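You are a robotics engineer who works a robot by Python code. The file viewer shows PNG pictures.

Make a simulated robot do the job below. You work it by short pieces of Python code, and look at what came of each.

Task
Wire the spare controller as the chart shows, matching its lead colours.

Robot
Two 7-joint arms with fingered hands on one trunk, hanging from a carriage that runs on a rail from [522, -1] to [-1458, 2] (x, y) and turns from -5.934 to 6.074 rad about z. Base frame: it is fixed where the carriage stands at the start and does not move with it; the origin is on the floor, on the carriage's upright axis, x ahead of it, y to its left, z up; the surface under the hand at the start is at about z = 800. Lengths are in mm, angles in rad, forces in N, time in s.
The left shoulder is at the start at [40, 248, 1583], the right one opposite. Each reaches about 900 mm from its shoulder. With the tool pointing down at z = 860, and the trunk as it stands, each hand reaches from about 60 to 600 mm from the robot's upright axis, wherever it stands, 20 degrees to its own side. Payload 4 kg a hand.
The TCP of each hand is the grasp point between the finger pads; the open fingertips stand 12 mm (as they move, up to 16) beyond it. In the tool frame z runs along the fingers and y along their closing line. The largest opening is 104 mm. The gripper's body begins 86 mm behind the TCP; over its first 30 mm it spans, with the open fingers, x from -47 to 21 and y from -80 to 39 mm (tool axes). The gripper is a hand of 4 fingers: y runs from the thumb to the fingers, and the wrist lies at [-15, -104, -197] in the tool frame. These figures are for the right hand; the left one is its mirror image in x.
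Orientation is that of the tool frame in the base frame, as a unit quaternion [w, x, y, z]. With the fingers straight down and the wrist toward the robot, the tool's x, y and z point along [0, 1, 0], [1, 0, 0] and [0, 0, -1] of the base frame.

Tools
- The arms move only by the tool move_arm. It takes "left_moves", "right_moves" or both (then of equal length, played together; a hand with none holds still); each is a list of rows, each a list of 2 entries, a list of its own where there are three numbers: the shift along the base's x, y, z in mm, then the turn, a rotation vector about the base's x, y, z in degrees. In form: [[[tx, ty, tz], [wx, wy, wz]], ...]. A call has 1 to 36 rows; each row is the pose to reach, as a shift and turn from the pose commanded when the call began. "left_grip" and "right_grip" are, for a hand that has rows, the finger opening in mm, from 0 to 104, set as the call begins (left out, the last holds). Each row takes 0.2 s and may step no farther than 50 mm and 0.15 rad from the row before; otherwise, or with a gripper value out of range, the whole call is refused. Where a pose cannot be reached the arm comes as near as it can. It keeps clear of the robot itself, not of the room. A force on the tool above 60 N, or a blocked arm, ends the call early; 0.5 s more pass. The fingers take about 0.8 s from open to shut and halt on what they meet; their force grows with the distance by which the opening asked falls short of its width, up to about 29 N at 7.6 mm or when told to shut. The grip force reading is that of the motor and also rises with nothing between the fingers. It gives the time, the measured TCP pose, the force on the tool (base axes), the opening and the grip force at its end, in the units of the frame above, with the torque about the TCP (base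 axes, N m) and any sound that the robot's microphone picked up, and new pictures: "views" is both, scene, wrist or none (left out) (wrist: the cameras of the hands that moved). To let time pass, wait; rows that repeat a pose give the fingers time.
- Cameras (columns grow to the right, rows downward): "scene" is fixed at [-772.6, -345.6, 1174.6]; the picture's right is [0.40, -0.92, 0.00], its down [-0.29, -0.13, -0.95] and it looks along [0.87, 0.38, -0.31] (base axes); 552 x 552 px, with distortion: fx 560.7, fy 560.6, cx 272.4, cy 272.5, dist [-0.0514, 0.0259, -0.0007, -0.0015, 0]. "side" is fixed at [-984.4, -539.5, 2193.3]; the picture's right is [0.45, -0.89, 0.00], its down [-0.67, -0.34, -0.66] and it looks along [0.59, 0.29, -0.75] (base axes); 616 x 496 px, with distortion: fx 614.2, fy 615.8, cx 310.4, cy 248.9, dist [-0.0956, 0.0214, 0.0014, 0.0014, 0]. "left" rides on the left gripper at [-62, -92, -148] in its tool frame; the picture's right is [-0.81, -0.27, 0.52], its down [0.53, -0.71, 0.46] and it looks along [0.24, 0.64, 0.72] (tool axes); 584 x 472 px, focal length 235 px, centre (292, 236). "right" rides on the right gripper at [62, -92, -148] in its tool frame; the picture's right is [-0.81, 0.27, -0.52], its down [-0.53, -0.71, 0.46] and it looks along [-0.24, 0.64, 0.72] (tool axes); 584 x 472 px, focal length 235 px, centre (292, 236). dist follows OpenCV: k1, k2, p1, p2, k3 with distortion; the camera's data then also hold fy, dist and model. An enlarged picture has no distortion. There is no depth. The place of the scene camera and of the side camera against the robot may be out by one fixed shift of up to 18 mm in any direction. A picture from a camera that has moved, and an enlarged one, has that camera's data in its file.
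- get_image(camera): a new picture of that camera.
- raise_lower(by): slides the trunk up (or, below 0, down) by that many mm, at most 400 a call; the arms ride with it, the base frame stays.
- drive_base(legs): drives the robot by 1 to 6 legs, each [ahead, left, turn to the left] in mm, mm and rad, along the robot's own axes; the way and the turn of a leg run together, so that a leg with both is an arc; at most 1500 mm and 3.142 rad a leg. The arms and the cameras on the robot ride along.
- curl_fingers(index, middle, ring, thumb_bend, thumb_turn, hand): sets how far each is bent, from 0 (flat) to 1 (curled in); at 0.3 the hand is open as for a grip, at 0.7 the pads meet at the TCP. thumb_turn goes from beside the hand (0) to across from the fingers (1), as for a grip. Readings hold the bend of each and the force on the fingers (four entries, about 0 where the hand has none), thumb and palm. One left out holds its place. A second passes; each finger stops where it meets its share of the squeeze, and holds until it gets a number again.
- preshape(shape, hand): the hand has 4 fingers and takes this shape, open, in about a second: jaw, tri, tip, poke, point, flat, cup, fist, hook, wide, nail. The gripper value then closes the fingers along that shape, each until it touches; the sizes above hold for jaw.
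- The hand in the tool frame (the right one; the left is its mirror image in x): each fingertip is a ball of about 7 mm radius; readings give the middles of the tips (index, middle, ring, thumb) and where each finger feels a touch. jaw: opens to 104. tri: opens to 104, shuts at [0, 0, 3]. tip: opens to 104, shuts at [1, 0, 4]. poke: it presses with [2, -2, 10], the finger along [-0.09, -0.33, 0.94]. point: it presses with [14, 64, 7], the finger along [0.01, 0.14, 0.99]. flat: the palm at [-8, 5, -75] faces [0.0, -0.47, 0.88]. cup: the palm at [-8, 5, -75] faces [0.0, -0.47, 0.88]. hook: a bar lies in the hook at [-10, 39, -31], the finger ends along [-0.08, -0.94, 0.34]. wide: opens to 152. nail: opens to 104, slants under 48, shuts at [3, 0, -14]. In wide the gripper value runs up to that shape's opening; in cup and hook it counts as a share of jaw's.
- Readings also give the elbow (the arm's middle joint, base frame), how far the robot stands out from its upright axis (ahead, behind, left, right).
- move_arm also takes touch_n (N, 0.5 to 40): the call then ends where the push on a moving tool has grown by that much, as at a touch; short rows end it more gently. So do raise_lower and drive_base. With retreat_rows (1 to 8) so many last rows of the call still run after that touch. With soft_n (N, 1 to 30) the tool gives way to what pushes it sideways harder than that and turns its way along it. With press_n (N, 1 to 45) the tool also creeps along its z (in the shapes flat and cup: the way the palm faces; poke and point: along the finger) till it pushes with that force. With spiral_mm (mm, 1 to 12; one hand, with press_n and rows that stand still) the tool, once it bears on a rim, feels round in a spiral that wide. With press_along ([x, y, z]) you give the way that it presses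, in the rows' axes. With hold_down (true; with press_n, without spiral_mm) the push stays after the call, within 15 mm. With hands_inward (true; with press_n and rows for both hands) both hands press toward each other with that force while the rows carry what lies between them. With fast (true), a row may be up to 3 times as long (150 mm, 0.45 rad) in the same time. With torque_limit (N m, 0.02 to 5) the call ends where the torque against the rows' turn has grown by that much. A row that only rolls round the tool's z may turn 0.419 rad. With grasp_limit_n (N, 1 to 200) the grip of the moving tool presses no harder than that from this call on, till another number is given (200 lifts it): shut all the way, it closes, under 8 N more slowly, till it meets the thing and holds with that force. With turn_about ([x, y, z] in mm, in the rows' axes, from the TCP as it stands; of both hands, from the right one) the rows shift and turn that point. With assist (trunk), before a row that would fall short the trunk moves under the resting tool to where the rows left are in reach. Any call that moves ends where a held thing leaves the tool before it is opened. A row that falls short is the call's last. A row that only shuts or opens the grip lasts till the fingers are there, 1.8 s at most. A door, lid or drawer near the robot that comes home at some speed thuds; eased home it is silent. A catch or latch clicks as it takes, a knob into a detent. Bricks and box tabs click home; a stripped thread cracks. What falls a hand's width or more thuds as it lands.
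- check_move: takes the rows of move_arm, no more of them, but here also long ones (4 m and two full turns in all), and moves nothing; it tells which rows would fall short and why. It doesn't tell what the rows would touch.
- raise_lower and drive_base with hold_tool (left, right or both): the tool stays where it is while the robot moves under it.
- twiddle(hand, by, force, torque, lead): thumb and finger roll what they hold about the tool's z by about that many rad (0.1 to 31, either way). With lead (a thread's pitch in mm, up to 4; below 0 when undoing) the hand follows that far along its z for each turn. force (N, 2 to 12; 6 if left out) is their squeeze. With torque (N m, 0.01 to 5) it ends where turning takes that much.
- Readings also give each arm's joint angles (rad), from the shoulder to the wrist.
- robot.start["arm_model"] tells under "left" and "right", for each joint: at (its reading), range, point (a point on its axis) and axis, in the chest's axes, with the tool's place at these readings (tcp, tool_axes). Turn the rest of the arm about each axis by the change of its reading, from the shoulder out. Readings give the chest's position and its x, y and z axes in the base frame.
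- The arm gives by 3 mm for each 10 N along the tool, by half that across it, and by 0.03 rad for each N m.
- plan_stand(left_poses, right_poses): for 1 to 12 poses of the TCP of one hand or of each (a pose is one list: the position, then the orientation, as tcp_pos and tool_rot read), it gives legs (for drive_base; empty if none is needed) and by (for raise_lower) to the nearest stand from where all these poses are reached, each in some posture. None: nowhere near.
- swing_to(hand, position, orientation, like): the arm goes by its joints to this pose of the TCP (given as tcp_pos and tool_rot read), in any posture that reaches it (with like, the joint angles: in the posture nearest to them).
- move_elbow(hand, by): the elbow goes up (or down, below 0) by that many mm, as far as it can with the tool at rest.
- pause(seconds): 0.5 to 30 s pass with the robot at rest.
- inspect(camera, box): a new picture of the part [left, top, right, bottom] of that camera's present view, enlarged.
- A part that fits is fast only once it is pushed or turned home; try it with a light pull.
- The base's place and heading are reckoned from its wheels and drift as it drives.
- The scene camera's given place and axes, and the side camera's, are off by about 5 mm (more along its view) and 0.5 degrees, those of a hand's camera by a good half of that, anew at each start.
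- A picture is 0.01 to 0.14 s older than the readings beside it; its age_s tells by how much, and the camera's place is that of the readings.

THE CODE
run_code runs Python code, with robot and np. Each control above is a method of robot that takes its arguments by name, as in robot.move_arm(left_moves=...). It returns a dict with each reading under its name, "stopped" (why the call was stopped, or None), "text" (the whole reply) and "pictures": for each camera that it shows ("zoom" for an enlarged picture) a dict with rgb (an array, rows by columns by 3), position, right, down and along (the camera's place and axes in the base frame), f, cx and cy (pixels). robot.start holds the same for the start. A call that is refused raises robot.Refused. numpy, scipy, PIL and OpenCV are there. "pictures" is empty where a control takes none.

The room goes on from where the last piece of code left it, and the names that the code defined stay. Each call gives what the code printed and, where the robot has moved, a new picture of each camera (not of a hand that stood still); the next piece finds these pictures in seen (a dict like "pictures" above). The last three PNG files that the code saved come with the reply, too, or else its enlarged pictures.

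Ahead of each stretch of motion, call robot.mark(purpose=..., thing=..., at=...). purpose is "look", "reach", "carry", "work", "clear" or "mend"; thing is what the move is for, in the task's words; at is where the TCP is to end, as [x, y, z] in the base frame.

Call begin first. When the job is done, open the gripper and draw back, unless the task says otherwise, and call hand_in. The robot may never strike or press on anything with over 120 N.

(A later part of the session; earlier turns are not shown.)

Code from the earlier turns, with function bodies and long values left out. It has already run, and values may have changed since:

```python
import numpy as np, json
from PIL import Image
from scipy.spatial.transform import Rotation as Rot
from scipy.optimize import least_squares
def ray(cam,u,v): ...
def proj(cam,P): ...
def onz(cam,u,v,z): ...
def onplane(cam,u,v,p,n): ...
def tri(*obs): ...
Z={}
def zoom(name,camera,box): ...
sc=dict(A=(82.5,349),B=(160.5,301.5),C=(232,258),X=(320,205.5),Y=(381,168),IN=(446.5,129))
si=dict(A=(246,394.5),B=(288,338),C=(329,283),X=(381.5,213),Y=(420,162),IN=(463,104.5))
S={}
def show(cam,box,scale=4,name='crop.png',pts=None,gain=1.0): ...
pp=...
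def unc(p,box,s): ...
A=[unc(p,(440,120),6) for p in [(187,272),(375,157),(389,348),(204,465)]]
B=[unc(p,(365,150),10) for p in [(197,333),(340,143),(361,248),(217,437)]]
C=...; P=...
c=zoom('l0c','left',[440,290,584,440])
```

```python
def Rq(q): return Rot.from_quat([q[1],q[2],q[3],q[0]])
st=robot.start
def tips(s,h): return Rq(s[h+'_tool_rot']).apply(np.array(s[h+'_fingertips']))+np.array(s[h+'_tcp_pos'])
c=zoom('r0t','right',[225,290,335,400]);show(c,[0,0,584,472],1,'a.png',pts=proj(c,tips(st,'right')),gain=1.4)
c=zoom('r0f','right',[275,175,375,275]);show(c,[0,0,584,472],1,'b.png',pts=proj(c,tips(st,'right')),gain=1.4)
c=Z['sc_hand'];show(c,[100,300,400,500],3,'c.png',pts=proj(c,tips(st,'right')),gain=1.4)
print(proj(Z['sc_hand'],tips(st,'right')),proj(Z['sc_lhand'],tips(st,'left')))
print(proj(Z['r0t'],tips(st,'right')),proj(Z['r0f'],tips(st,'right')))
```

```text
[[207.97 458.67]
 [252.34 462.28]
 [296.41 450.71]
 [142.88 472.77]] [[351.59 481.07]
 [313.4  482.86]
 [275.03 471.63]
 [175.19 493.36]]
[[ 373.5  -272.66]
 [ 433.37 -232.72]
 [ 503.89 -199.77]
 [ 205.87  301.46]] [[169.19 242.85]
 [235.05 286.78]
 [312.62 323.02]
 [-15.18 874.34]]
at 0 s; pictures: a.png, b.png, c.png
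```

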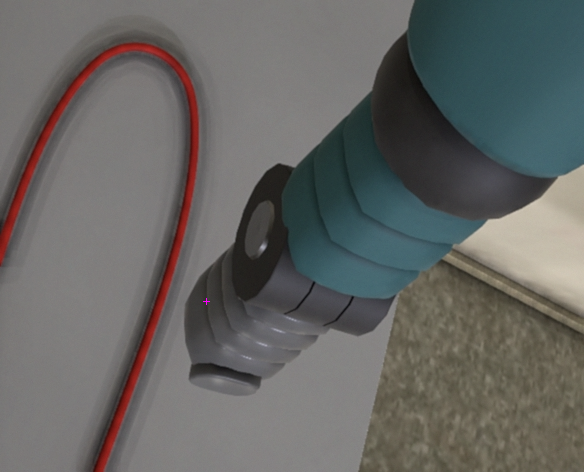

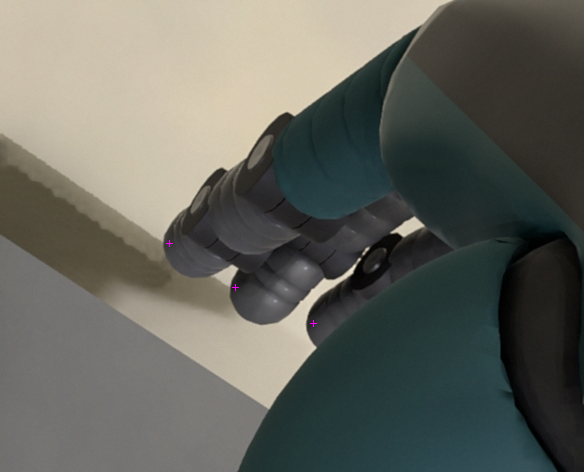

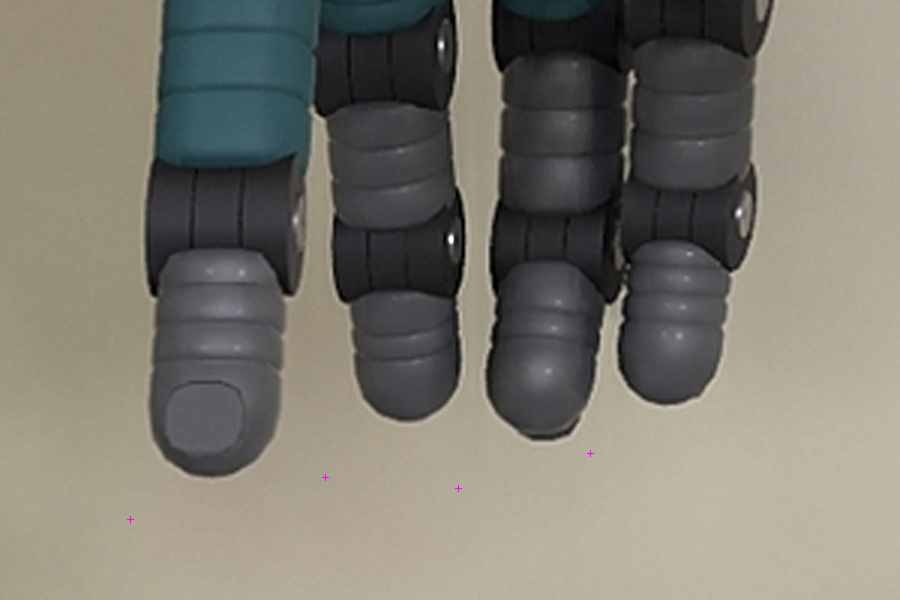

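```python
for k in Z: Z[k]['cam']={'sc':'scene','si':'side'}.get(k[:2],'left' if k[0]=='l' else 'right')
for k,v in st['pictures'].items(): v['cam']=k; Z[k+'0']=v
CAL={k:np.zeros(6) for k in ['scene','side','left','right']}
def fix(c,cal=None):
    cal=(cal or CAL)[c['cam']]
    M=np.stack([c['right'],c['down'],c['along']],1)
    U,_,Vt=np.linalg.svd(M);M=U@Vt
    M2=M@Rot.from_rotvec(cal[:3]).as_matrix()
    d=dict(c);d['position']=np.array(c['position'])+M@cal[3:];d['right'],d['down'],d['along']=M2.T
    return d
OBS=[]  # (pointname, picture, u, v, sigma px)
def ob(n,p,uv,s=1.0): OBS.append((n,p,uv[0],uv[1],s))
for k in sc: ob(k,'sc_ctl',sc[k]);ob(k,'si_ctl',si[k])
ob('COL','sc_dev1',(125.5,390));ob('COL','si_dev1',(240.5,381.5))
ob('IR','sc_dev1',np.mean(A,0),.6);ob('IR','si_dev1',np.mean(B,0),.6)
ob('SUP','sc_dev2',(288,314));ob('SUP','si_dev2',(307.5,321));ob('SUP','r0b',(296,404),2)
ob('MOT','sc_dev2',(421,233.5));ob('MOT','si_dev2',(420,171));ob('MOT','r0',(366,145),2)
for n,a,b,l,r in [('v1p',(346,90),(293,72),(140,186),(57,125)),('v1m',(886,142),(668,192),(296,98),(309,241)),('v9p',(70,221),(83,332),(249,336),None),('v9m',(630,279),(463,458),(429,244),None)]:
    ob(n,'sc_dev2',unc(a,(60,170),4));ob(n,'si_dev2',unc(b,(140,185),4));ob(n,'l0b',l,1.5)
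    if r: ob(n,'r0b',r,1.5)
ob('v9m','r0',(26,402),2)
ob('scrM','l0b',(179,73),2);ob('scrM','r0b',(480,107),2)
ob('scrI','sc_dev1',(281,333),2);ob('scrI','si_dev1',(293,265),2)
for i,(a,b) in enumerate(pp[:5]): ob('g%d'%i,'sc_g',a,3);ob('g%d'%i,'si_g',b,4)
KN={}
for i,(n,uv) in enumerate(zip('imrt',[(236,422),(280.3,426),(324,417),(171.5,438)])): KN['R'+n]=tips(st,'right')[i];ob('R'+n,'sc_hand',uv,3)
for i,(n,uv) in enumerate(zip('imrt',[(385,446),(349,449),(313,438),(213,457)])): KN['L'+n]=tips(st,'left')[i];ob('L'+n,'sc_lhand',uv,3)
ob('Ri','r0f',(193,249),5);ob('Rm','r0f',(263,292),5);ob('Rr','r0f',(337,325),6);ob('Rt','r0t',(231,325),10)
SOCK=['COL','IR','A','B','C','X','Y','IN','SUP','MOT']
def BA(extra=None,verbose=True):
    names=sorted({o[0] for o in OBS}-set(KN))
    P0=[]
    for n in names:
        P0.append(tri(*[(fix(Z[o[1]]),o[2],o[3]) for o in OBS if o[0]==n])[0])
    cams=list(CAL)
    x0=np.concatenate([np.concatenate([CAL[c] for c in cams]),np.zeros(3),np.ravel(P0)])
    def un(x):
        cal={c:x[6*i:6*i+6] for i,c in enumerate(cams)};P=dict(zip(names,x[27:].reshape(-1,3)));P.update(KN);return cal,x[24:27],P
    def res(x):
        cal,sh,P=un(x);F={};r=[]
        for n,p,u,v,s in OBS:
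            if p not in F:F[p]=fix(Z[p],cal)
            r+=list((proj(F[p],P[n])-[u,v])/s)
        for c in cams:
            if c in('scene','side'):
                m=Z[c+'0'];M=np.stack([m['right'],m['down'],m['along']],1)
                r+=list(cal[c][:3]/0.007)+list((cal[c][3:]-M.T@sh)/[4,4,7])
            else: r+=list(cal[c][:3]/0.005)+list(cal[c][3:]/[2.5,2.5,3.5])
        r+=list(sh/10)
        zs=np.array([P[k][2] for k in SOCK]);r+=list((zs-zs.mean())/0.3)
        zs=np.array([P[k][2] for k in ['v1p','v1m','v9p','v9m']]);r+=list((zs-zs.mean())/0.2)
        if extra: r+=list(extra(P))
        return np.array(r)
    s=least_squares(res,x0,x_scale=np.concatenate([np.tile([.005]*3+[3]*3,4),np.ones(len(x0)-24)*3]))
    cal,sh,P=un(s.x)
    cov=np.linalg.inv(s.jac.T@s.jac);sd=np.sqrt(np.diag(cov))[27:].reshape(-1,3)
    if verbose:
        print('cost',s.cost,'shift',sh)
        for c in cams:print(c,np.degrees(cal[c][:3]),cal[c][3:])
        for n,d in zip(names,sd):print(n,P[n],d)
        for i,o in enumerate(OBS):
            if np.abs(s.fun[2*i:2*i+2]).max()>2:print('big',o,s.fun[2*i:2*i+2])
    return cal,P
cal,P=BA();CAL.update(cal)
```

```text
cost 7.803270263405317 shift [-9.85  1.19 -1.08]
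scene [-0.56 -0.32 -0.03] [ -5.19   3.92 -13.95]
side [ 0.07 -0.02  0.  ] [-6.11  6.85 -1.91]
left [0.03 0.14 0.02] [ 1.12  0.23 -2.27]
right [ 0.08 -0.22  0.11] [-3.67 -0.86  3.2 ]
A [ -1.56 146.05 837.17] [1.62 1.77 0.91]
B [ 43.72 146.07 837.21] [1.6  1.64 0.91]
C [ 88.91 146.21 837.19] [1.59 1.52 0.9 ]
COL [-295.34  146.86  837.21] [1.82 2.69 0.92]
IN [245.68 145.79 837.19] [1.62 1.15 0.9 ]
IR [-165.63  146.82  837.16] [1.69 2.25 0.91]
MOT [552.52 144.72 837.24] [2.   1.01 0.89]
SUP [402.79 145.   837.18] [1.55 0.89 0.88]
X [148.55 145.99 837.16] [1.59 1.36 0.9 ]
Y [193.66 145.9  837.24] [1.6  1.26 0.9 ]
g0 [-267.35  -90.11  813.75] [2.56 2.57 1.8 ]
g1 [-267.52 -101.44  813.75] [2.58 2.55 1.81]
g2 [-267.5  -101.16  802.33] [2.59 2.56 1.87]
g3 [-259.41  -90.63  813.95] [2.56 2.54 1.79]
g4 [-260.01 -101.39  814.36] [2.58 2.53 1.8 ]
scrI [-212.72  176.65  807.37] [2.27 2.8  1.6 ]
scrM [500.44 175.49 808.9 ] [2.01 1.11 2.54]
v1m [432.69 160.79 873.42] [1.51 0.82 0.8 ]
v1p [432.59 220.42 873.4 ] [1.61 0.92 0.81]
v9m [368.69 160.83 873.41] [1.47 0.87 0.81]
v9p [368.75 220.62 873.42] [1.51 0.94 0.81]
at 0 s; pictures: none, as the robot has not moved
```

```python
S={k:P[k] for k in SOCK}
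F=lambda n:fix(Z[n])
Pp=np.array([onplane(F('sc_g'),u,v,P['g0'],[1,0,0]) for u,v in [unc(p,(220,210),4) for p in [(140,260),(146,516),(400,320),(402,583)]]]);print(Pp)
Pp=np.array([onplane(F('sc_dev1'),u,v,S['IR'],[0,1,0]) for u,v in A]);print(Pp[1]-Pp[0],Pp[2]-Pp[1])
print('box corners')
for a,b in [((44,486),(226,465)),((28,196),(215,354)),((476,204),(484,124))]: print(tri((F('sc_ctl'),*a),(F('si_ctl'),*b)))
print('IRtop',tri((F('sc_dev1'),388,90),(F('si_dev1'),345,181)))
print('MOTtop',tri((F('sc_dev2'),389,169),(F('si_dev2'),391,157)))
sc0=F('scene0');si0=F('side0')
print('chart',tri((sc0,55,92),(si0,163,159)),tri((sc0,105,249),(si0,197,233)),tri((sc0,225,203),(si0,271,146)))
print('table',[onz(si0,*p,801) for p in [(86,350),(289,455),(440,172),(200,222)]],onz(sc0,467,231,801),onz(F('left0'),289,208,801),onz(F('left0'),503,63,801),onz(F('right0'),97,119,801))
print('wall corner', tri((F('left0'),100,12),(sc0,267,30)))
c=zoom('sc_b','scene',[160,400,230,470])
c=zoom('sc_r','scene',[340,255,400,315])
c=zoom('si_y','side',[320,220,380,270])
```

```text
[[-267.35  -90.02  813.62]
 [-267.35  -90.13  802.41]
 [-267.35 -100.93  813.78]
 [-267.35 -100.93  802.29]]
[12.95  0.    0.11] [-0.11  0.   -8.75]
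box corners
(array([-23.86, 147.74, 802.18]), [0.4, 0.4])
(array([-23.39, 147.7 , 890.03]), [0.21, 0.21])
(array([268.1 , 144.77, 802.79]), [0.03, 0.03])
IRtop (array([-197.49,  148.86,  870.97]), [0.31, 0.31])
MOTtop (array([515.93, 146.74, 872.95]), [0.45, 0.45])
chart (array([ -87.4 ,  340.78, 1162.79]), [0.42, 0.42]) (array([-84.73, 275.98, 911.7 ]), [1.78, 1.78]) (array([347.44, 280.12, 906.8 ]), [1.93, 1.93])
table [array([-494.83,  381.51,  801.  ]), array([-502.59, -234.81,  801.  ]), array([ 596.11, -232.38,  801.  ]), array([ 36.06, 365.39, 801.  ])] [ 737.74 -232.66  801.  ] [758.76 378.36 801.  ] [ 747.9  -235.26  801.  ] [744.03 379.68 801.  ]
wall corner (array([ 846.1 ,  400.17, 1321.33]), [3.2, 3.2])
at 0 s; pictures: 031_zoom.png, 032_zoom.png, 033_zoom.png
```

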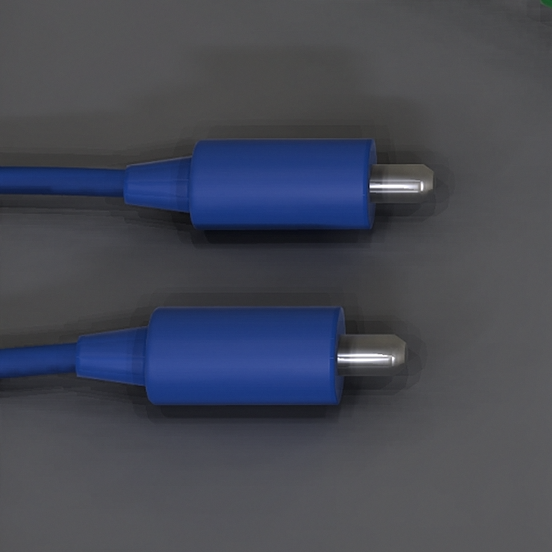

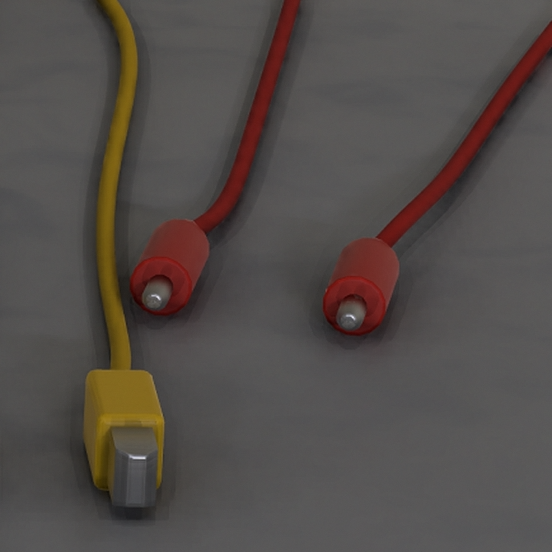

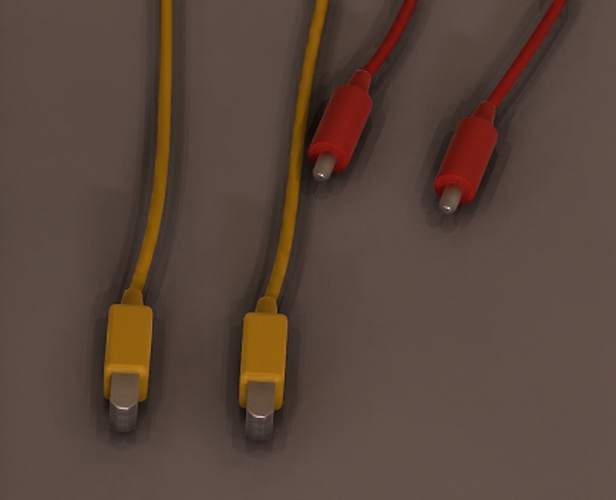

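```python
def az(c,u,v):
    o,d=ray(c,u,v);return o,d
def vline(*obs):
    A=[];b=[]
    for c,u,v in obs:
        o,d=ray(c,u,v);n=np.array([-d[1],d[0]]);n/=np.linalg.norm(n);A.append(n);b.append(n@o[:2])
    return np.linalg.lstsq(np.array(A),np.array(b),rcond=None)[0]
print('corner',vline((F('left0'),100,12),(F('right0'),119,20),(sc0,267,30)),vline((F('left0'),240,158),(F('right0'),120,100),(sc0,267,150)))
print('blue')
for a,b in [((434,184),(334,296)),((124,186),(228,293)),((407,355),(326,382)),((76,356),(218,380))]: print(tri((F('sc_b'),*a),(F('si_gb'),*b)))
zb=807.5
for p in [(434,184),(371,184),(192,185),(124,186),(407,355),(339,355),(148,356),(76,356)]: print(p,onz(F('sc_b'),*p,zb))
o=np.array(sc0['position']);print('dia',97/F('sc_b')['f']*((onz(F('sc_b'),240,356,zb)-o)@sc0['along']),40/F('sc_b')['f']*((onz(F('sc_b'),240,356,zb)-o)@sc0['along']))
print('red')
for a,b in [((154,301),(321,176)),((349,321),(448,208))]: print(tri((F('sc_r'),*a),(F('si_y'),*b)))
for p in [(321,176),(328,157),(364,72),(448,208),(455,189),(489,103)]: print(p,onz(F('si_y'),*p,zb))
print('yellow')
for a,b in [((152,270),(123,405)),((367,274),(259,415))]: print(tri((F('sc_y'),*a),(F('si_y'),*b)))
for p in [(123,405),(126,367),(131,306),(259,415),(262,376),(266,314)]: print(p,onz(F('si_y'),*p,815))
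print('green')
for p in [(122,217),(267,252),(333,278),(240,99),(378,131),(444,155)]: print(p,onz(F('sc_g'),*p,815))
def path(c,pts,z=803):
    Q=np.array([onz(c,*p,z) for p in pts]);return Q[:,:2].round(),np.linalg.norm(np.diff(Q,axis=0),axis=1).sum()
print('blue',*path(sc0,[(176,423),(120,422),(60,419),(30,423),(14,437),(18,445),(45,449),(110,449),(169,447)]))
print('green',*path(sc0,[(246,384),(215,377),(180,363),(150,348),(133,352),(125,363),(135,374),(165,385),(200,390),(226,397)]))
print('yellow',*path(sc0,[(331,295),(331,286),(324,268),(322,256),(330,250),(344,250),(354,258),(353,272),(352,286),(353,295)]))
print('red',*path(sc0,[(361,279),(366,272),(371,254),(376,244),(390,240),(403,243),(405,251),(396,265),(383,281)]))
```

```text
corner [831.96 395.6 ] [832.63 397.67]
blue
Traceback (most recent call last):
  File "code17", line 10, in <module>
    for a,b in [((434,184),(334,296)),((124,186),(228,293)),((407,355),(326,382)),((76,356),(218,380))]: print(tri((F('sc_b'),*a),(F('si_gb'),*b)))
                                                                                                                    ~^^^^^^^^
  File "code16", line 2, in <lambda>
    F=lambda n:fix(Z[n])
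               ~~~^^^^^^
  File "code15", line 5, in fix
    cal=(cal or CAL)[c['cam']]
                     ~^^^^^^^
KeyError: 'cam'
at 0 s; pictures: none, as the robot has not moved
```

```python
def zoom(name,camera,box):
    r=robot.inspect(camera=camera,box=[int(round(b)) for b in box]);Z[name]=r['pictures']['zoom'];Z[name]['cam']=camera;return fix(Z[name])
for k in Z:
    if 'cam' not in Z[k]: Z[k]['cam']={'sc':'scene','si':'side'}.get(k[:2],'left' if k[0]=='l' else 'right')
print('blue')
for a,b in [((434,184),(334,296)),((124,186),(228,293)),((407,355),(326,382)),((76,356),(218,380))]: print(tri((F('sc_b'),*a),(F('si_gb'),*b)))
zb=807.5
for p in [(434,184),(371,184),(192,185),(124,186),(407,355),(339,355),(148,356),(76,356)]: print(p,onz(F('sc_b'),*p,zb))
o=np.array(sc0['position']);print('dia',97/F('sc_b')['f']*((onz(F('sc_b'),240,356,zb)-o)@sc0['along']),40/F('sc_b')['f']*((onz(F('sc_b'),240,356,zb)-o)@sc0['along']))
print('red')
for a,b in [((154,301),(321,176)),((349,321),(448,208))]: print(tri((F('sc_r'),*a),(F('si_y'),*b)))
for p in [(321,176),(328,157),(364,72),(448,208),(455,189),(489,103)]: print(p,onz(F('si_y'),*p,zb))
print('yellow')
for a,b in [((152,270),(123,405)),((367,274),(259,415))]: print(tri((F('sc_y'),*a),(F('si_y'),*b)))
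for p in [(123,405),(126,367),(131,306),(259,415),(262,376),(266,314)]: print(p,onz(F('si_y'),*p,815))
print('green')
for p in [(122,217),(267,252),(333,278),(240,99),(378,131),(444,155)]: print(p,onz(F('sc_g'),*p,815))
def path(c,pts,z=803):
    Q=np.array([onz(c,*p,z) for p in pts]);return Q[:,:2].round().tolist(),np.linalg.norm(np.diff(Q,axis=0),axis=1).sum()
print('blue',*path(sc0,[(176,423),(120,422),(60,419),(30,423),(14,437),(18,445),(45,449),(110,449),(169,447)]))
print('green',*path(sc0,[(246,384),(215,377),(180,363),(150,348),(133,352),(125,363),(135,374),(165,385),(200,390),(226,397)]))
print('yellow',*path(sc0,[(331,295),(331,286),(324,268),(322,256),(330,250),(344,250),(354,258),(353,272),(352,286),(353,295)]))
print('red',*path(sc0,[(361,279),(366,272),(371,254),(376,244),(390,240),(403,243),(405,251),(396,265),(383,281)]))
```

```text
blue
(array([-314.9 ,  -63.33,  806.83]), [0.05, 0.05])
(array([-333.84,  -22.5 ,  807.  ]), [0.24, 0.24])
(array([-351.9 ,  -80.25,  806.83]), [0.08, 0.08])
(array([-371.8 ,  -39.99,  808.04]), [0.38, 0.38])
(434, 184) [-315.74  -63.88  807.5 ]
(371, 184) [-319.48  -55.47  807.5 ]
(192, 185) [-330.33  -31.68  807.5 ]
(124, 186) [-334.59  -22.74  807.5 ]
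(407, 355) [-352.72  -80.66  807.5 ]
(339, 355) [-356.52  -72.12  807.5 ]
(148, 356) [-367.37  -48.26  807.5 ]
(76, 356) [-371.39  -39.22  807.5 ]
dia 13.320364585820913 5.492933849823057
red
(array([183.15, -87.11, 806.52]), [0.04, 0.04])
(array([ 188.64, -126.65,  806.23]), [0.04, 0.04])
(321, 176) [182.32 -87.48 807.5 ]
(328, 157) [190.39 -86.2  807.5 ]
(364, 72) [227.69 -81.69 807.5 ]
(448, 208) [ 187.56 -127.07  807.5 ]
(455, 189) [ 195.61 -125.9   807.5 ]
(489, 103) [ 232.91 -121.19  807.5 ]
yellow
(array([ 69.5 , -74.43, 812.71]), [0.16, 0.16])
(array([  83.76, -111.73,  812.78]), [0.3, 0.3])
(123, 405) [ 67.71 -75.03 815.  ]
(126, 367) [ 81.28 -69.6  815.  ]
(131, 306) [103.37 -60.81 815.  ]
(259, 415) [  82.   -112.11  815.  ]
(262, 376) [  95.97 -106.72  815.  ]
(266, 314) [118.39 -97.84 815.  ]
green
(122, 217) [-262.88  -65.02  815.  ]
(267, 252) [-262.83  -89.95  815.  ]
(333, 278) [-265.37 -102.25  815.  ]
(240, 99) [-222.87  -65.86  815.  ]
(378, 131) [-223.02  -90.6   815.  ]
(444, 155) [-225.55 -103.27  815.  ]
blue [[-328.0, -19.0], [-353.0, 42.0], [-377.0, 110.0], [-398.0, 135.0], [-426.0, 131.0], [-435.0, 115.0], [-428.0, 83.0], [-398.0, 19.0], [-369.0, -37.0]] 383.3262471243272
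green [[-215.0, -53.0], [-216.0, -7.0], [-201.0, 57.0], [-180.0, 124.0], [-201.0, 139.0], [-233.0, 128.0], [-253.0, 96.0], [-261.0, 42.0], [-253.0, -6.0], [-254.0, -44.0]] 420.200054765789
yellow [[136.0, -52.0], [182.0, -36.0], [281.0, 12.0], [360.0, 44.0], [413.0, 43.0], [426.0, 13.0], [375.0, -26.0], [280.0, -52.0], [198.0, -73.0], [152.0, -89.0]] 625.7463697270076
red [[244.0, -78.0], [291.0, -76.0], [420.0, -53.0], [507.0, -43.0], [557.0, -66.0], [543.0, -101.0], [476.0, -119.0], [363.0, -123.0], [251.0, -122.0]] 653.2403644048053
at 0 s; pictures: none, as the robot has not moved
```

```python
AM=st['arm_model']
def rv(a,t):
    a=np.array(a,float);a/=np.linalg.norm(a);K=np.array([[0,-a[2],a[1]],[a[2],0,-a[0]],[-a[1],a[0],0]]);return np.eye(3)+np.sin(t)*K+(1-np.cos(t))*K@K
def fk(h,q,jac=False):
    m=AM[h];R=np.eye(3);t=np.zeros(3);pts=[];axs=[]
    for i in range(7):
        p=np.array(m['point'][i]);pts.append(R@p+t);axs.append(R@np.array(m['axis'][i]))
        Ri=rv(m['axis'][i],q[i]-m['at'][i]);t=t+R@(p-Ri@p);R=R@Ri
    T=np.array(m['tool_axes']).T
    pos=R@np.array(m['tcp'])+t
    if jac:
        J=np.array([np.concatenate([np.cross(a,pos-p),a*200]) for a,p in zip(axs,pts)]).T
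        return pos,R@T,np.array(pts),J
    return pos,R@T,np.array(pts)
Rz=lambda d:rv([0,0,1],np.radians(d))
R0=np.array([[0,1,0],[1,0,0],[0,0,-1.]]).T
def ik(h,pos,R,q0,it=80,center=0.0):
    lim=np.array(AM[h]['range']);q=np.array(q0,float);mid=lim.mean(1);half=(lim[:,1]-lim[:,0])/2
    for k in range(it):
        p,Rc,pts,J=fk(h,q,True)
        e=np.concatenate([pos-p,Rot.from_matrix(R@Rc.T).as_rotvec()*200])
        Jp=J.T@np.linalg.inv(J@J.T+25*np.eye(6))
        dq=Jp@e
        if center and k<it-10:
            g=-((q-mid)/half)**5/half;dq+=center*(g-Jp@(J@g))
        n=np.abs(dq).max()
        if n>.3:dq*=.3/n
        q=np.clip(q+dq,lim[:,0]+.02,lim[:,1]-.02)
        if not center and np.linalg.norm(e)<.05:break
    p,Rc,pts=fk(h,q);e=np.linalg.norm(np.concatenate([pos-p,Rot.from_matrix(R@Rc.T).as_rotvec()*200]))
    return q,e,pts,np.minimum(q-lim[:,0],lim[:,1]-q).min()
def tochest(p,R,xb,hd,zc): return Rz(-hd)@(np.array(p,float)-[xb,0,zc]),Rz(-hd)@R
qr=np.array(st['right_joint angles']);ql=np.array(st['left_joint angles'])
def sweep(p,xb,hd,zc,yaws,q0=qr,pr=True):
    q=q0;out=[]
    for y in yaws:
        pc,Rc=tochest(p,Rz(y)@R0,xb,hd,zc);q,e,pts,m=ik('right',pc,Rc,q,40,.3)
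        if pr:print(y,q,round(e,1),round(m,2),'elbow',(Rz(hd)@pts[3]+[xb,0,zc]).round())
    return q
for xb,hd,zc in [(-600,0,1520),(-600,30,1520)]:
    print(xb,hd,zc)
    sweep([-263,-80,812],xb,hd,zc,range(0,240,30));sweep([-263,-80,812],xb,hd,zc,range(0,-210,-30))
```

```text
-600 0 1520
0 [-0.07  0.29 -0.9   1.35 -0.58 -0.77  1.32] 0.0 0.69 elbow [-563. -317. 1201.]
30 [ 0.11  0.47 -1.13  1.37 -0.24 -0.48  0.9 ] 0.0 0.87 elbow [-515. -371. 1221.]
60 [ 0.52  0.55 -1.65  1.3   0.33 -0.2   0.42] 0.0 0.92 elbow [-418. -392. 1265.]
90 [ 0.95  0.34 -2.34  1.14  0.2   0.19  0.73] 0.0 0.22 elbow [-317. -335. 1321.]
120 [ 0.85  0.29 -2.08  0.93 -0.77  0.63  1.1 ] 0.0 0.49 elbow [-331. -316. 1298.]
150 [ 0.73  0.15 -1.77  0.67 -1.26  1.07  0.86] 0.0 0.55 elbow [-348. -266. 1273.]
180 [ 0.69 -0.07 -1.69  0.39 -1.56  1.32  0.48] 0.0 0.33 elbow [-358. -195. 1270.]
210 [ 0.66 -0.21 -1.74  0.28 -1.84  1.4   0.15] 0.0 0.19 elbow [-372. -151. 1272.]
0 [-0.07  0.29 -0.9   1.35 -0.58 -0.77  1.32] 0.0 0.69 elbow [-563. -317. 1201.]
-30 [-0.07  0.12 -0.84  1.24 -0.7  -1.08  1.71] 0.0 0.52 elbow [-562. -264. 1194.]
-60 [ 0.02 -0.03 -0.81  1.06 -0.64 -1.36  2.08] 0.0 0.37 elbow [-532. -215. 1197.]
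-90 [ 0.16 -0.16 -0.75  0.83 -0.46 -1.54  2.46] 0.0 0.24 elbow [-487. -176. 1211.]
-120 [ 0.33 -0.25 -0.62  0.56 -0.23 -1.58  2.83] 0.0 0.15 elbow [-437. -150. 1234.]
-150 [ 0.48 -0.34 -0.09  0.3  -0.37 -1.5   2.98] 25.5 0.02 elbow [-393. -137. 1263.]
-180 [ 2.95  1.42 -0.17  0.05 -1.59  1.92 -0.13] 1417.0 0.02 elbow [-579. -568. 1580.]
-600 30 1520
0 [-0.38  0.47 -0.68  1.55 -0.69 -0.92  1.75] 0.0 0.77 elbow [-454. -352. 1235.]
30 [-0.3   0.69 -0.85  1.57 -0.67 -0.62  1.57] 0.0 0.85 elbow [-397. -387. 1261.]
60 [-0.12  0.84 -1.04  1.53 -0.61 -0.28  1.32] 0.0 0.98 elbow [-341. -396. 1284.]
90 [ 0.26  0.92 -1.47  1.45 -0.53  0.02  1.09] 0.0 1.06 elbow [-270. -373. 1307.]
120 [ 0.53  0.86 -1.74  1.35 -0.83  0.34  1.14] 0.0 0.83 elbow [-230. -335. 1315.]
150 [ 0.55  0.77 -1.65  1.24 -1.19  0.72  1.05] 0.0 0.91 elbow [-227. -307. 1302.]
180 [ 0.57  0.66 -1.61  1.17 -1.47  1.02  0.85] 0.0 0.95 elbow [-227. -272. 1287.]
210 [ 0.61  0.55 -1.68  1.15 -1.71  1.22  0.63] 0.0 0.79 elbow [-226. -237. 1279.]
0 [-0.38  0.47 -0.68  1.55 -0.69 -0.92  1.75] 0.0 0.77 elbow [-454. -352. 1235.]
-30 [-0.37  0.26 -0.55  1.49 -0.69 -1.19  1.96] 0.0 0.66 elbow [-487. -299. 1214.]
-60 [-0.31  0.07 -0.4   1.39 -0.65 -1.42  2.2 ] 0.0 0.47 elbow [-497. -240. 1202.]
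-90 [-0.2  -0.06 -0.23  1.28 -0.55 -1.59  2.47] 0.0 0.35 elbow [-485. -191. 1197.]
-120 [-0.1  -0.15 -0.01  1.19 -0.43 -1.69  2.74] 0.0 0.25 elbow [-467. -154. 1198.]
-150 [-0.02 -0.25  0.29  1.15 -0.37 -1.71  2.98] 0.2 0.02 elbow [-455. -122. 1203.]
-180 [ 0.19 -0.38  0.93  1.18 -0.59 -1.63  2.98] 60.3 0.02 elbow [-423.  -71. 1219.]
at 0 s; pictures: none, as the robot has not moved
```

```python
def quat(R):
    x,y,z,w=Rot.from_matrix(R).as_quat();return [float(w),float(x),float(y),float(z)]
def pose(p,yaw): return [float(a) for a in p]+quat(Rz(yaw)@R0)
seq1=[('y1',(92,-65,812),112),('C',(89,127,840),0),('y2',(107,-102,812),112),('COL',(-295,127,840),0),('g1',(-223,-78,812),180),('A',(-2,127,840),0),('g2',(-263,-78,812),180),('IR',(-166,127,840),0),('b1',(-325,-43,812),204)]
seq2=[('IN',(246,127,840),0),('b2',(250,0,812),90),('SUP',(403,127,840),0),('r1',(205,-85,812),97),('MOT',(552,127,840),0),('r2',(210,-124,812),97),('X',(148,127,840),0)]
def runseq(seq,xb,hd,zc,p0,y0=0,q=qr):
    p0=np.array(p0,float)
    for n,p,y in seq:
        worst=0;mm=9
        for t in np.linspace(0,1,7)[1:]:
            pc,Rc=tochest(p0+(np.array(p)-p0)*t,Rz(y0+(y-y0)*t)@R0,xb,hd,zc);q,e,pts,m=ik('right',pc,Rc,q,22,.3);worst=max(worst,e);mm=min(mm,m)
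        print('%4s'%n,q,round(worst,1),round(mm,2),'elbow',pts[3].round(),'wrist',pts[5].round());p0=np.array(p,float);y0=y
for xb,hd,zc in [(-330,0,1480),(-400,0,1450),(-380,25,1500)]:
    print(xb,hd,zc);runseq(seq1,xb,hd,zc,(xb+459,-27,1000))
for xb,hd,zc in [(130,0,1480),(50,25,1500)]:
    print(xb,hd,zc);runseq(seq2,xb,hd,zc,(xb+300,-27,1000))
print(robot.plan_stand(right_poses=[pose(p,y) for n,p,y in seq1])['text'])
print(robot.plan_stand(right_poses=[pose(p,y) for n,p,y in seq2])['text'])
```

```text
-330 0 1480
  y1 [ 0.62  0.25 -1.25  0.79  1.62 -0.97 -1.79] 0.0 0.65 elbow [ 234. -300. -256.] wrist [ 475. -156. -471.]
   C [ 0.26 -0.21 -1.02  0.92 -0.55 -0.96  1.31] 0.0 0.19 elbow [ 135. -155. -297.] wrist [ 315.  112. -443.]
  y2 [ 0.69  0.29 -1.36  0.73  1.8  -0.97 -1.89] 0.0 0.42 elbow [ 247. -311. -244.] wrist [ 490. -193. -471.]
 COL [-0.57 -0.08 -1.15  1.27 -1.32 -1.11  1.66] 0.0 0.32 elbow [-123. -195. -277.] wrist [ -69.  112. -443.]
  g1 [ 0.72  0.35 -2.07  1.51  1.38 -1.   -1.87] 0.0 0.35 elbow [ 237. -334. -246.] wrist [ 211.  -63. -471.]
   A [-0.06 -0.2  -0.91  1.16 -0.81 -0.98  1.24] 0.0 0.2 elbow [  40. -161. -314.] wrist [ 224.  112. -443.]
  g2 [ 0.59  0.4  -1.99  1.57  1.22 -1.05 -1.81] 0.0 0.53 elbow [ 203. -347. -264.] wrist [ 171.  -63. -471.]
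  IR [-0.47 -0.16 -0.93  1.32 -1.19 -0.97  1.38] 0.0 0.24 elbow [ -86. -171. -290.] wrist [  60.  112. -443.]
  b1 [ 0.49  0.18 -2.05  1.48  1.07 -1.27 -1.92] 0.0 0.52 elbow [ 180. -279. -293.] wrist [  94.   13. -471.]
-400 0 1450
  y1 [ 0.77  0.02 -1.11  0.34  1.62 -1.11 -2.  ] 0.0 0.31 elbow [ 277. -228. -223.] wrist [ 545. -156. -441.]
   C [ 0.47 -0.23 -1.09  0.79 -0.32 -0.94  1.28] 0.0 0.17 elbow [ 193. -148. -269.] wrist [ 385.  112. -413.]
  y2 [ 0.82  0.03 -1.2   0.24  1.76 -1.14 -2.1 ] 6.0 0.2 elbow [ 285. -230. -214.] wrist [ 554. -193. -439.]
 COL [-0.47 -0.04 -1.15  1.44 -1.13 -1.16  1.47] 0.0 0.36 elbow [ -95. -206. -294.] wrist [   1.  112. -413.]
  g1 [ 0.76  0.39 -1.91  1.51  1.43 -1.16 -1.97] 0.0 0.57 elbow [ 246. -346. -233.] wrist [ 281.  -63. -441.]
   A [ 0.14 -0.18 -0.96  1.13 -0.59 -1.05  1.2 ] 0.0 0.22 elbow [ 102. -166. -309.] wrist [ 294.  112. -413.]
  g2 [ 0.66  0.43 -1.87  1.58  1.31 -1.18 -1.9 ] 0.0 0.54 elbow [ 222. -357. -247.] wrist [ 241.  -63. -441.]
  IR [-0.31 -0.14 -0.97  1.41 -0.96 -1.07  1.24] 0.0 0.27 elbow [ -40. -179. -308.] wrist [ 130.  112. -413.]
  b1 [ 0.62  0.22 -1.99  1.55  1.18 -1.34 -1.99] 0.0 0.58 elbow [ 217. -291. -270.] wrist [ 164.   13. -441.]
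-380 25 1500
  y1 [ 0.45  0.67 -1.18  0.98  1.92 -0.77 -1.82] 0.0 0.53 elbow [ 170. -427. -240.] wrist [ 410. -363. -491.]
   C [ 0.11 -0.04 -0.56  1.12 -0.63 -0.96  1.3 ] 0.0 0.37 elbow [ 103. -220. -319.] wrist [ 378.  -53. -463.]
  y2 [ 0.95  0.64 -2.26  0.92  0.01  0.61  0.74] 0.0 0.18 elbow [ 252. -424. -175.] wrist [ 408. -403. -491.]
 COL [-0.38 -0.09 -1.1   1.25 -1.08 -1.32  1.88] 0.0 0.31 elbow [ -65. -190. -303.] wrist [  30.  110. -463.]
  g1 [ 1.22  0.1  -2.55  1.67 -0.13  0.16  0.45] 212.9 0.02 elbow [ 336. -264. -136.] wrist [ 248.  -66. -415.]
   A [ 0.09  0.12 -0.95  1.29 -0.53 -1.17  1.58] 36.1 0.02 elbow [  89. -263. -322.] wrist [ 295.  -14. -463.]
  g2 [ 1.18  0.04 -2.55  1.71  0.02  0.07  0.35] 218.9 0.02 elbow [ 331. -245. -147.] wrist [ 211.  -47. -413.]
  IR [-0.27 -0.03 -0.9   1.37 -0.94 -1.2   1.65] 28.7 0.02 elbow [ -29. -213. -317.] wrist [ 147.   55. -463.]
  b1 [ 1.26 -0.38 -2.55  1.69  0.1   0.17  0.37] 279.2 0.02 elbow [ 313. -111. -114.] wrist [ 144.   68. -366.]
130 0 1480
  IN [-0.28 -0.02 -1.31  1.32 -0.96 -1.23  1.6 ] 0.0 0.38 elbow [ -41. -212. -314.] wrist [  12.  112. -443.]
  b2 [ 0.39  0.56 -1.81  1.66  0.2  -0.41  0.14] 0.0 0.53 elbow [ 145. -395. -271.] wrist [ 135. -104. -471.]
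 SUP [-0.08 -0.1  -1.1   1.25 -0.78 -1.09  1.38] 0.0 0.3 elbow [  30. -188. -320.] wrist [ 169.  112. -443.]
  r1 [ 0.4   0.76 -1.91  1.76  0.19 -0.29  0.01] 0.0 0.53 elbow [ 130. -451. -239.] wrist [ 103. -187. -471.]
 MOT [ 0.27 -0.21 -1.03  0.91 -0.53 -0.95  1.31] 0.0 0.19 elbow [ 139. -155. -296.] wrist [ 318.  112. -443.]
  r2 [ 0.43  0.85 -1.93  1.77  0.23 -0.22 -0.04] 0.0 0.48 elbow [ 129. -472. -219.] wrist [ 108. -226. -471.]
   X [-0.54 -0.06 -1.22  1.25 -1.28 -1.16  1.71] 0.0 0.34 elbow [-118. -200. -281.] wrist [ -86.  112. -443.]
50 25 1500
  IN [-0.2   0.02 -1.05  1.36 -0.85 -1.29  1.75] 0.0 0.39 elbow [ -11. -228. -321.] wrist [ 130.   63. -463.]
  b2 [ 0.22  0.73 -1.57  1.64 -0.22 -0.33  0.69] 0.0 0.58 elbow [  98. -443. -255.] wrist [ 151. -185. -491.]
 SUP [ 0.    0.08 -0.88  1.32 -0.63 -1.16  1.55] 0.0 0.48 elbow [  60. -250. -325.] wrist [ 273.   -4. -463.]
  r1 [ 0.06  0.89 -1.53  1.7  -0.46 -0.22  0.74] 0.0 0.67 elbow [  56. -480. -228.] wrist [  87. -246. -491.]
 MOT [ 0.3   0.1  -0.84  1.03 -0.39 -1.    1.45] 0.0 0.5 elbow [ 157. -258. -304.] wrist [ 408.  -67. -463.]
  r2 [-0.06  0.96 -1.4   1.7  -0.55 -0.13  0.76] 0.0 0.72 elbow [  33. -496. -212.] wrist [  75. -284. -491.]
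   X [-0.36 -0.08 -1.09  1.27 -1.06 -1.31  1.86] 0.0 0.32 elbow [ -61. -194. -305.] wrist [  42.  104. -463.]
legs: [[-148.9, 0.2, 0.0]]
by: -300.0
legs: [[76.1, -0.1, 0.0]]
by: -300.0
at 0 s; pictures: scene, side
```

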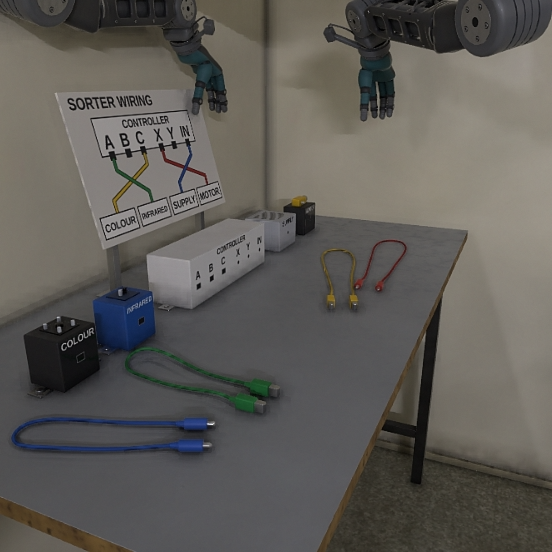

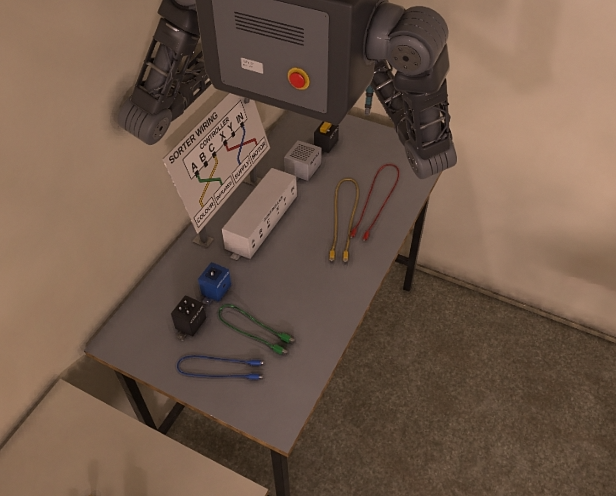

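```python
print('chest bottom',[onplane(si0,345,121,[x,0,0],[1,0,0]) for x in (-182,-150,-120)],[onplane(si0,218,88,[x,0,0],[1,0,0]) for x in (-182,-150,-120)])
def rows_from(p0,R_0,wps):
    return [[[float(a) for a in np.array(p)-p0],[float(a) for a in np.degrees(Rot.from_matrix(R@R_0.T).as_rotvec())]] for p,R in wps]
def chk(seq,xb,zc):
    off=np.array([-xb,0,1583-zc]);p0=np.array(st['right_tcp_pos']);rows=[];lab=[];pp_=p0;y0=0
    for n,p,y in seq:
        p=np.array(p)+off
        rows.append([[float(a) for a in (pp_+p)/2+[0,0,50]-p0],[0,0,(y+y0)/2]]);lab.append('via')
        rows.append([[float(a) for a in p-p0],[0,0,y]]);lab.append(n);pp_=p;y0=y
    r=robot.check_move(right_moves=rows);print(list(enumerate(lab,1)));print(r['text'])
for xb,zc in [(-330,1480),(-330,1420)]:
    chk(seq1[:4],xb,zc);chk([('COL',(-295,127,840),0)]+seq1[4:7],xb,zc);chk(seq1[7:],xb,zc)
```

```text
chest bottom [array([-182.  , -198.95, 1527.36]), array([-150.  , -185.61, 1501.2 ]), array([-120.  , -173.11, 1476.67])] [array([-182.  ,   66.68, 1516.32]), array([-150.  ,   90.5 , 1489.73]), array([-120.  ,  112.83, 1464.8 ])]
[(1, 'via'), (2, 'y1'), (3, 'via'), (4, 'C'), (5, 'via'), (6, 'y2'), (7, 'via'), (8, 'COL')]
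every row is in reach
right fingertips at the last pose, as now bent (base frame): [[93.0, 132.0, 940.0], [94.0, 115.0, 939.0], [94.0, 98.0, 943.0], [-24.0, 126.0, 941.0]]
[(1, 'via'), (2, 'COL'), (3, 'via'), (4, 'g1'), (5, 'via'), (6, 'A'), (7, 'via'), (8, 'g2')]
every row is in reach
right fingertips at the last pose, as now bent (base frame): [[9.0, -85.0, 912.0], [8.0, -68.0, 911.0], [8.0, -51.0, 915.0], [126.0, -79.0, 913.0]]
[(1, 'via'), (2, 'IR'), (3, 'via'), (4, 'b1')]
every row is in reach
right fingertips at the last pose, as now bent (base frame): [[-46.0, -73.0, 912.0], [-54.0, -58.0, 911.0], [-61.0, -42.0, 915.0], [59.0, -20.0, 913.0]]
[(1, 'via'), (2, 'y1'), (3, 'via'), (4, 'C'), (5, 'via'), (6, 'y2'), (7, 'via'), (8, 'COL')]
every row is in reach
right fingertips at the last pose, as now bent (base frame): [[93.0, 132.0, 1000.0], [94.0, 115.0, 999.0], [94.0, 98.0, 1003.0], [-24.0, 126.0, 1001.0]]
[(1, 'via'), (2, 'COL'), (3, 'via'), (4, 'g1'), (5, 'via'), (6, 'A'), (7, 'via'), (8, 'g2')]
every row is in reach
right fingertips at the last pose, as now bent (base frame): [[9.0, -85.0, 972.0], [8.0, -68.0, 971.0], [8.0, -51.0, 975.0], [126.0, -79.0, 973.0]]
[(1, 'via'), (2, 'IR'), (3, 'via'), (4, 'b1')]
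every row is in reach
right fingertips at the last pose, as now bent (base frame): [[-46.0, -73.0, 972.0], [-54.0, -58.0, 971.0], [-61.0, -42.0, 975.0], [59.0, -20.0, 973.0]]
at 0 s; pictures: scene, side
```

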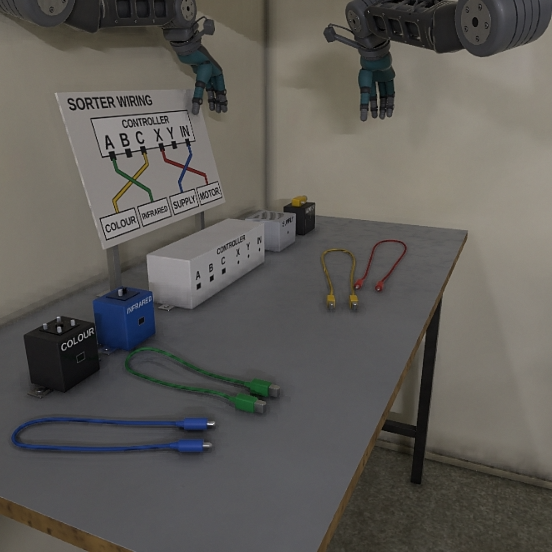

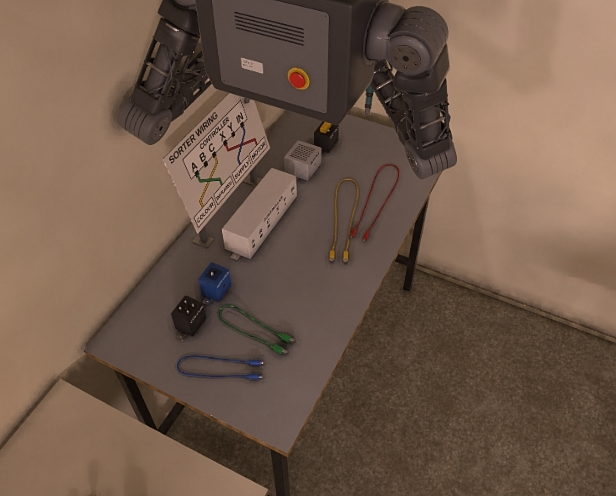

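```python
qL=np.array([-0.35,-0.03,0.1,2.35,0.25,-0.7,0.07])
for t in np.linspace(0,1,6):
    q=ql+(qL-ql)*t;p,R,pts=fk('left',q);o=np.array([0,0,1583])
    print(round(t,1),'tcp',(p+o).round(),'thumb',(p+R@[0,-60,2]+o).round(),'ring',(p+R@[28,60,0]+o).round(),'cam',(p+R@[-62,-92,-148]+o).round(),'elbow',(pts[3]+o).round(),'wrist',(pts[5]+o).round())
print(quat(R))
```

```text
0.0 tcp [ 338.  311. 1118.] thumb [ 278.  311. 1116.] ring [ 398.  340. 1118.] cam [ 246.  249. 1266.] elbow [-119.  338. 1313.] wrist [ 234.  326. 1315.]
0.2 tcp [ 375.  293. 1146.] thumb [ 316.  291. 1136.] ring [ 434.  322. 1152.] cam [ 266.  236. 1284.] elbow [-106.  319. 1300.] wrist [ 246.  316. 1327.]
0.4 tcp [ 410.  276. 1179.] thumb [ 352.  272. 1161.] ring [ 467.  307. 1191.] cam [ 284.  224. 1304.] elbow [ -92.  300. 1290.] wrist [ 257.  305. 1340.]
0.6 tcp [ 441.  261. 1216.] thumb [ 387.  255. 1192.] ring [ 496.  294. 1234.] cam [ 301.  213. 1327.] elbow [ -76.  281. 1280.] wrist [ 269.  295. 1354.]
0.8 tcp [ 469.  249. 1257.] thumb [ 418.  240. 1226.] ring [ 520.  284. 1280.] cam [ 317.  203. 1351.] elbow [ -60.  261. 1273.] wrist [ 279.  285. 1369.]
1.0 tcp [ 492.  239. 1302.] thumb [ 446.  227. 1265.] ring [ 539.  277. 1329.] cam [ 330.  193. 1378.] elbow [ -42.  242. 1268.] wrist [ 288.  275. 1386.]
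[0.321651506362578, 0.622969536154679, 0.7004785995773746, 0.13333790538338575]
at 0 s; pictures: none, as the robot has not moved
```

```python
def brief(r,h='right'):
    print('t',r['time'],'stopped:',r['stopped']);
    for k in ['tcp_pos','tool_rot','contact_force','ft_torque','grip_width','gripper_force','bend','finger forces','fingertips','joint angles','elbow']: print(' ',k,r.get(h+'_'+k))
    print('  base',r['robot x, y, heading'],'chest',r['chest position'],'left elbow',r['left_elbow'],'left tcp',r['left_tcp_pos'])
    extra=[l for l in r['text'].split('\n') if not l.startswith(('left_','right_','time','trunk','robot x','stands','chest'))]
    if extra:print('  >>',' | '.join(extra))
p,R,pts=fk('left',qL);pL=(p+[0.8,-0.3,1583.3]).tolist()
robot.mark(purpose='clear',thing='left hand away from the chart',at=pL)
r=robot.swing_to(hand='left',position=pL,orientation=quat(R),like=qL.tolist());brief(r,'left');print(r['stands out'])
```

```text
t 1.4 stopped: None
  tcp_pos [493.3, 238.4, 1302.1]
  tool_rot [0.321, 0.623, 0.7, 0.135]
  contact_force [0.5, 0.4, -1.3]
  ft_torque [0.0, 0.01, 0.0]
  grip_width 103.7
  gripper_force 0.1
  bend [0.3, 0.3, 0.3, 0.3, 0.97]
  finger forces [0.0, 0.1, 0.1, 0.0, 0.0, 0.0]
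  fingertips [[-6.7, 58.7, 2.8], [10.6, 59.2, 3.8], [28.2, 60.1, -0.1], [-0.2, -59.4, 2.4]]
  joint angles [-0.349, -0.016, 0.094, 2.351, 0.237, -0.7, 0.091]
  elbow [-42.4, 246.4, 1270.0]
  base [-0.8, 2.0, -0.001] chest [0.8, -0.3, 1583.4] left elbow [-42.4, 246.4, 1270.0] left tcp [493.3, 238.4, 1302.1]
[551.0, 111.0, 322.0, 368.0]
at 1 s; pictures: scene, left, side
```

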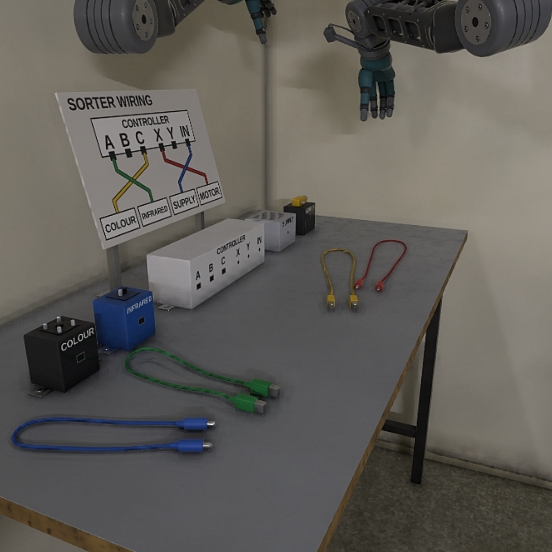

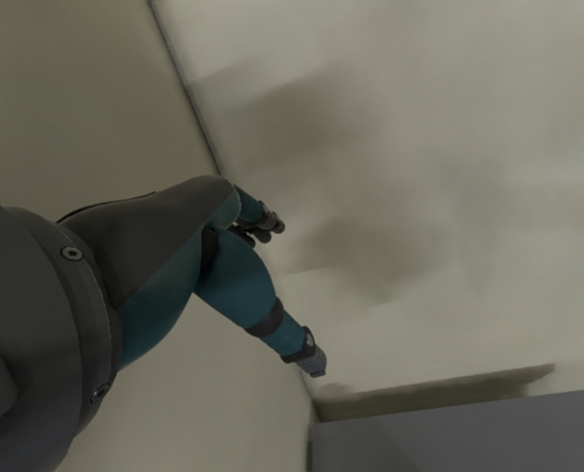

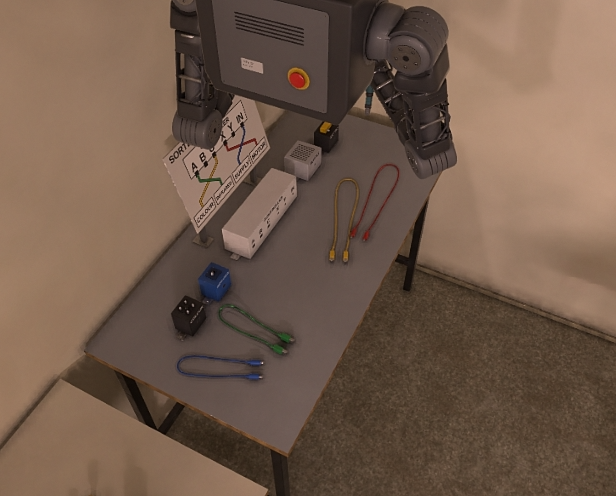

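```python
robot.mark(purpose='reach',thing='yellow lead',at=[129,-27,1007])
r=robot.drive_base(legs=[[-330,0,0]]);print(r['stopped'])
r=robot.raise_lower(by=-100);brief(r)
last=r
```

```text
None
t 5.6 stopped: None
  tcp_pos [131.7, -27.3, 1005.8]
  tool_rot [0.0, 0.706, 0.708, 0.001]
  contact_force [0.6, 0.4, 0.2]
  ft_torque [0.0, 0.03, 0.03]
  grip_width 103.4
  gripper_force 0.1
  bend [0.3, 0.3, 0.3, 0.3, 0.97]
  finger forces [0.0, 0.0, 0.0, 0.0, 0.1, 0.0]
  fingertips [[6.1, 58.2, 3.6], [-11.0, 59.3, 4.6], [-27.9, 58.5, -0.1], [0.0, -59.0, 2.3]]
  joint angles [0.161, 0.222, -0.799, 1.798, -0.208, -1.309, 0.857]
  elbow [-215.7, -296.9, 1173.6]
  base [-327.1, 0.7, 0.001] chest [-328.8, -0.6, 1486.1] left elbow [-367.3, 247.5, 1170.6] left tcp [166.7, 238.8, 1202.9]
at 6 s; pictures: scene, right, left, side
```

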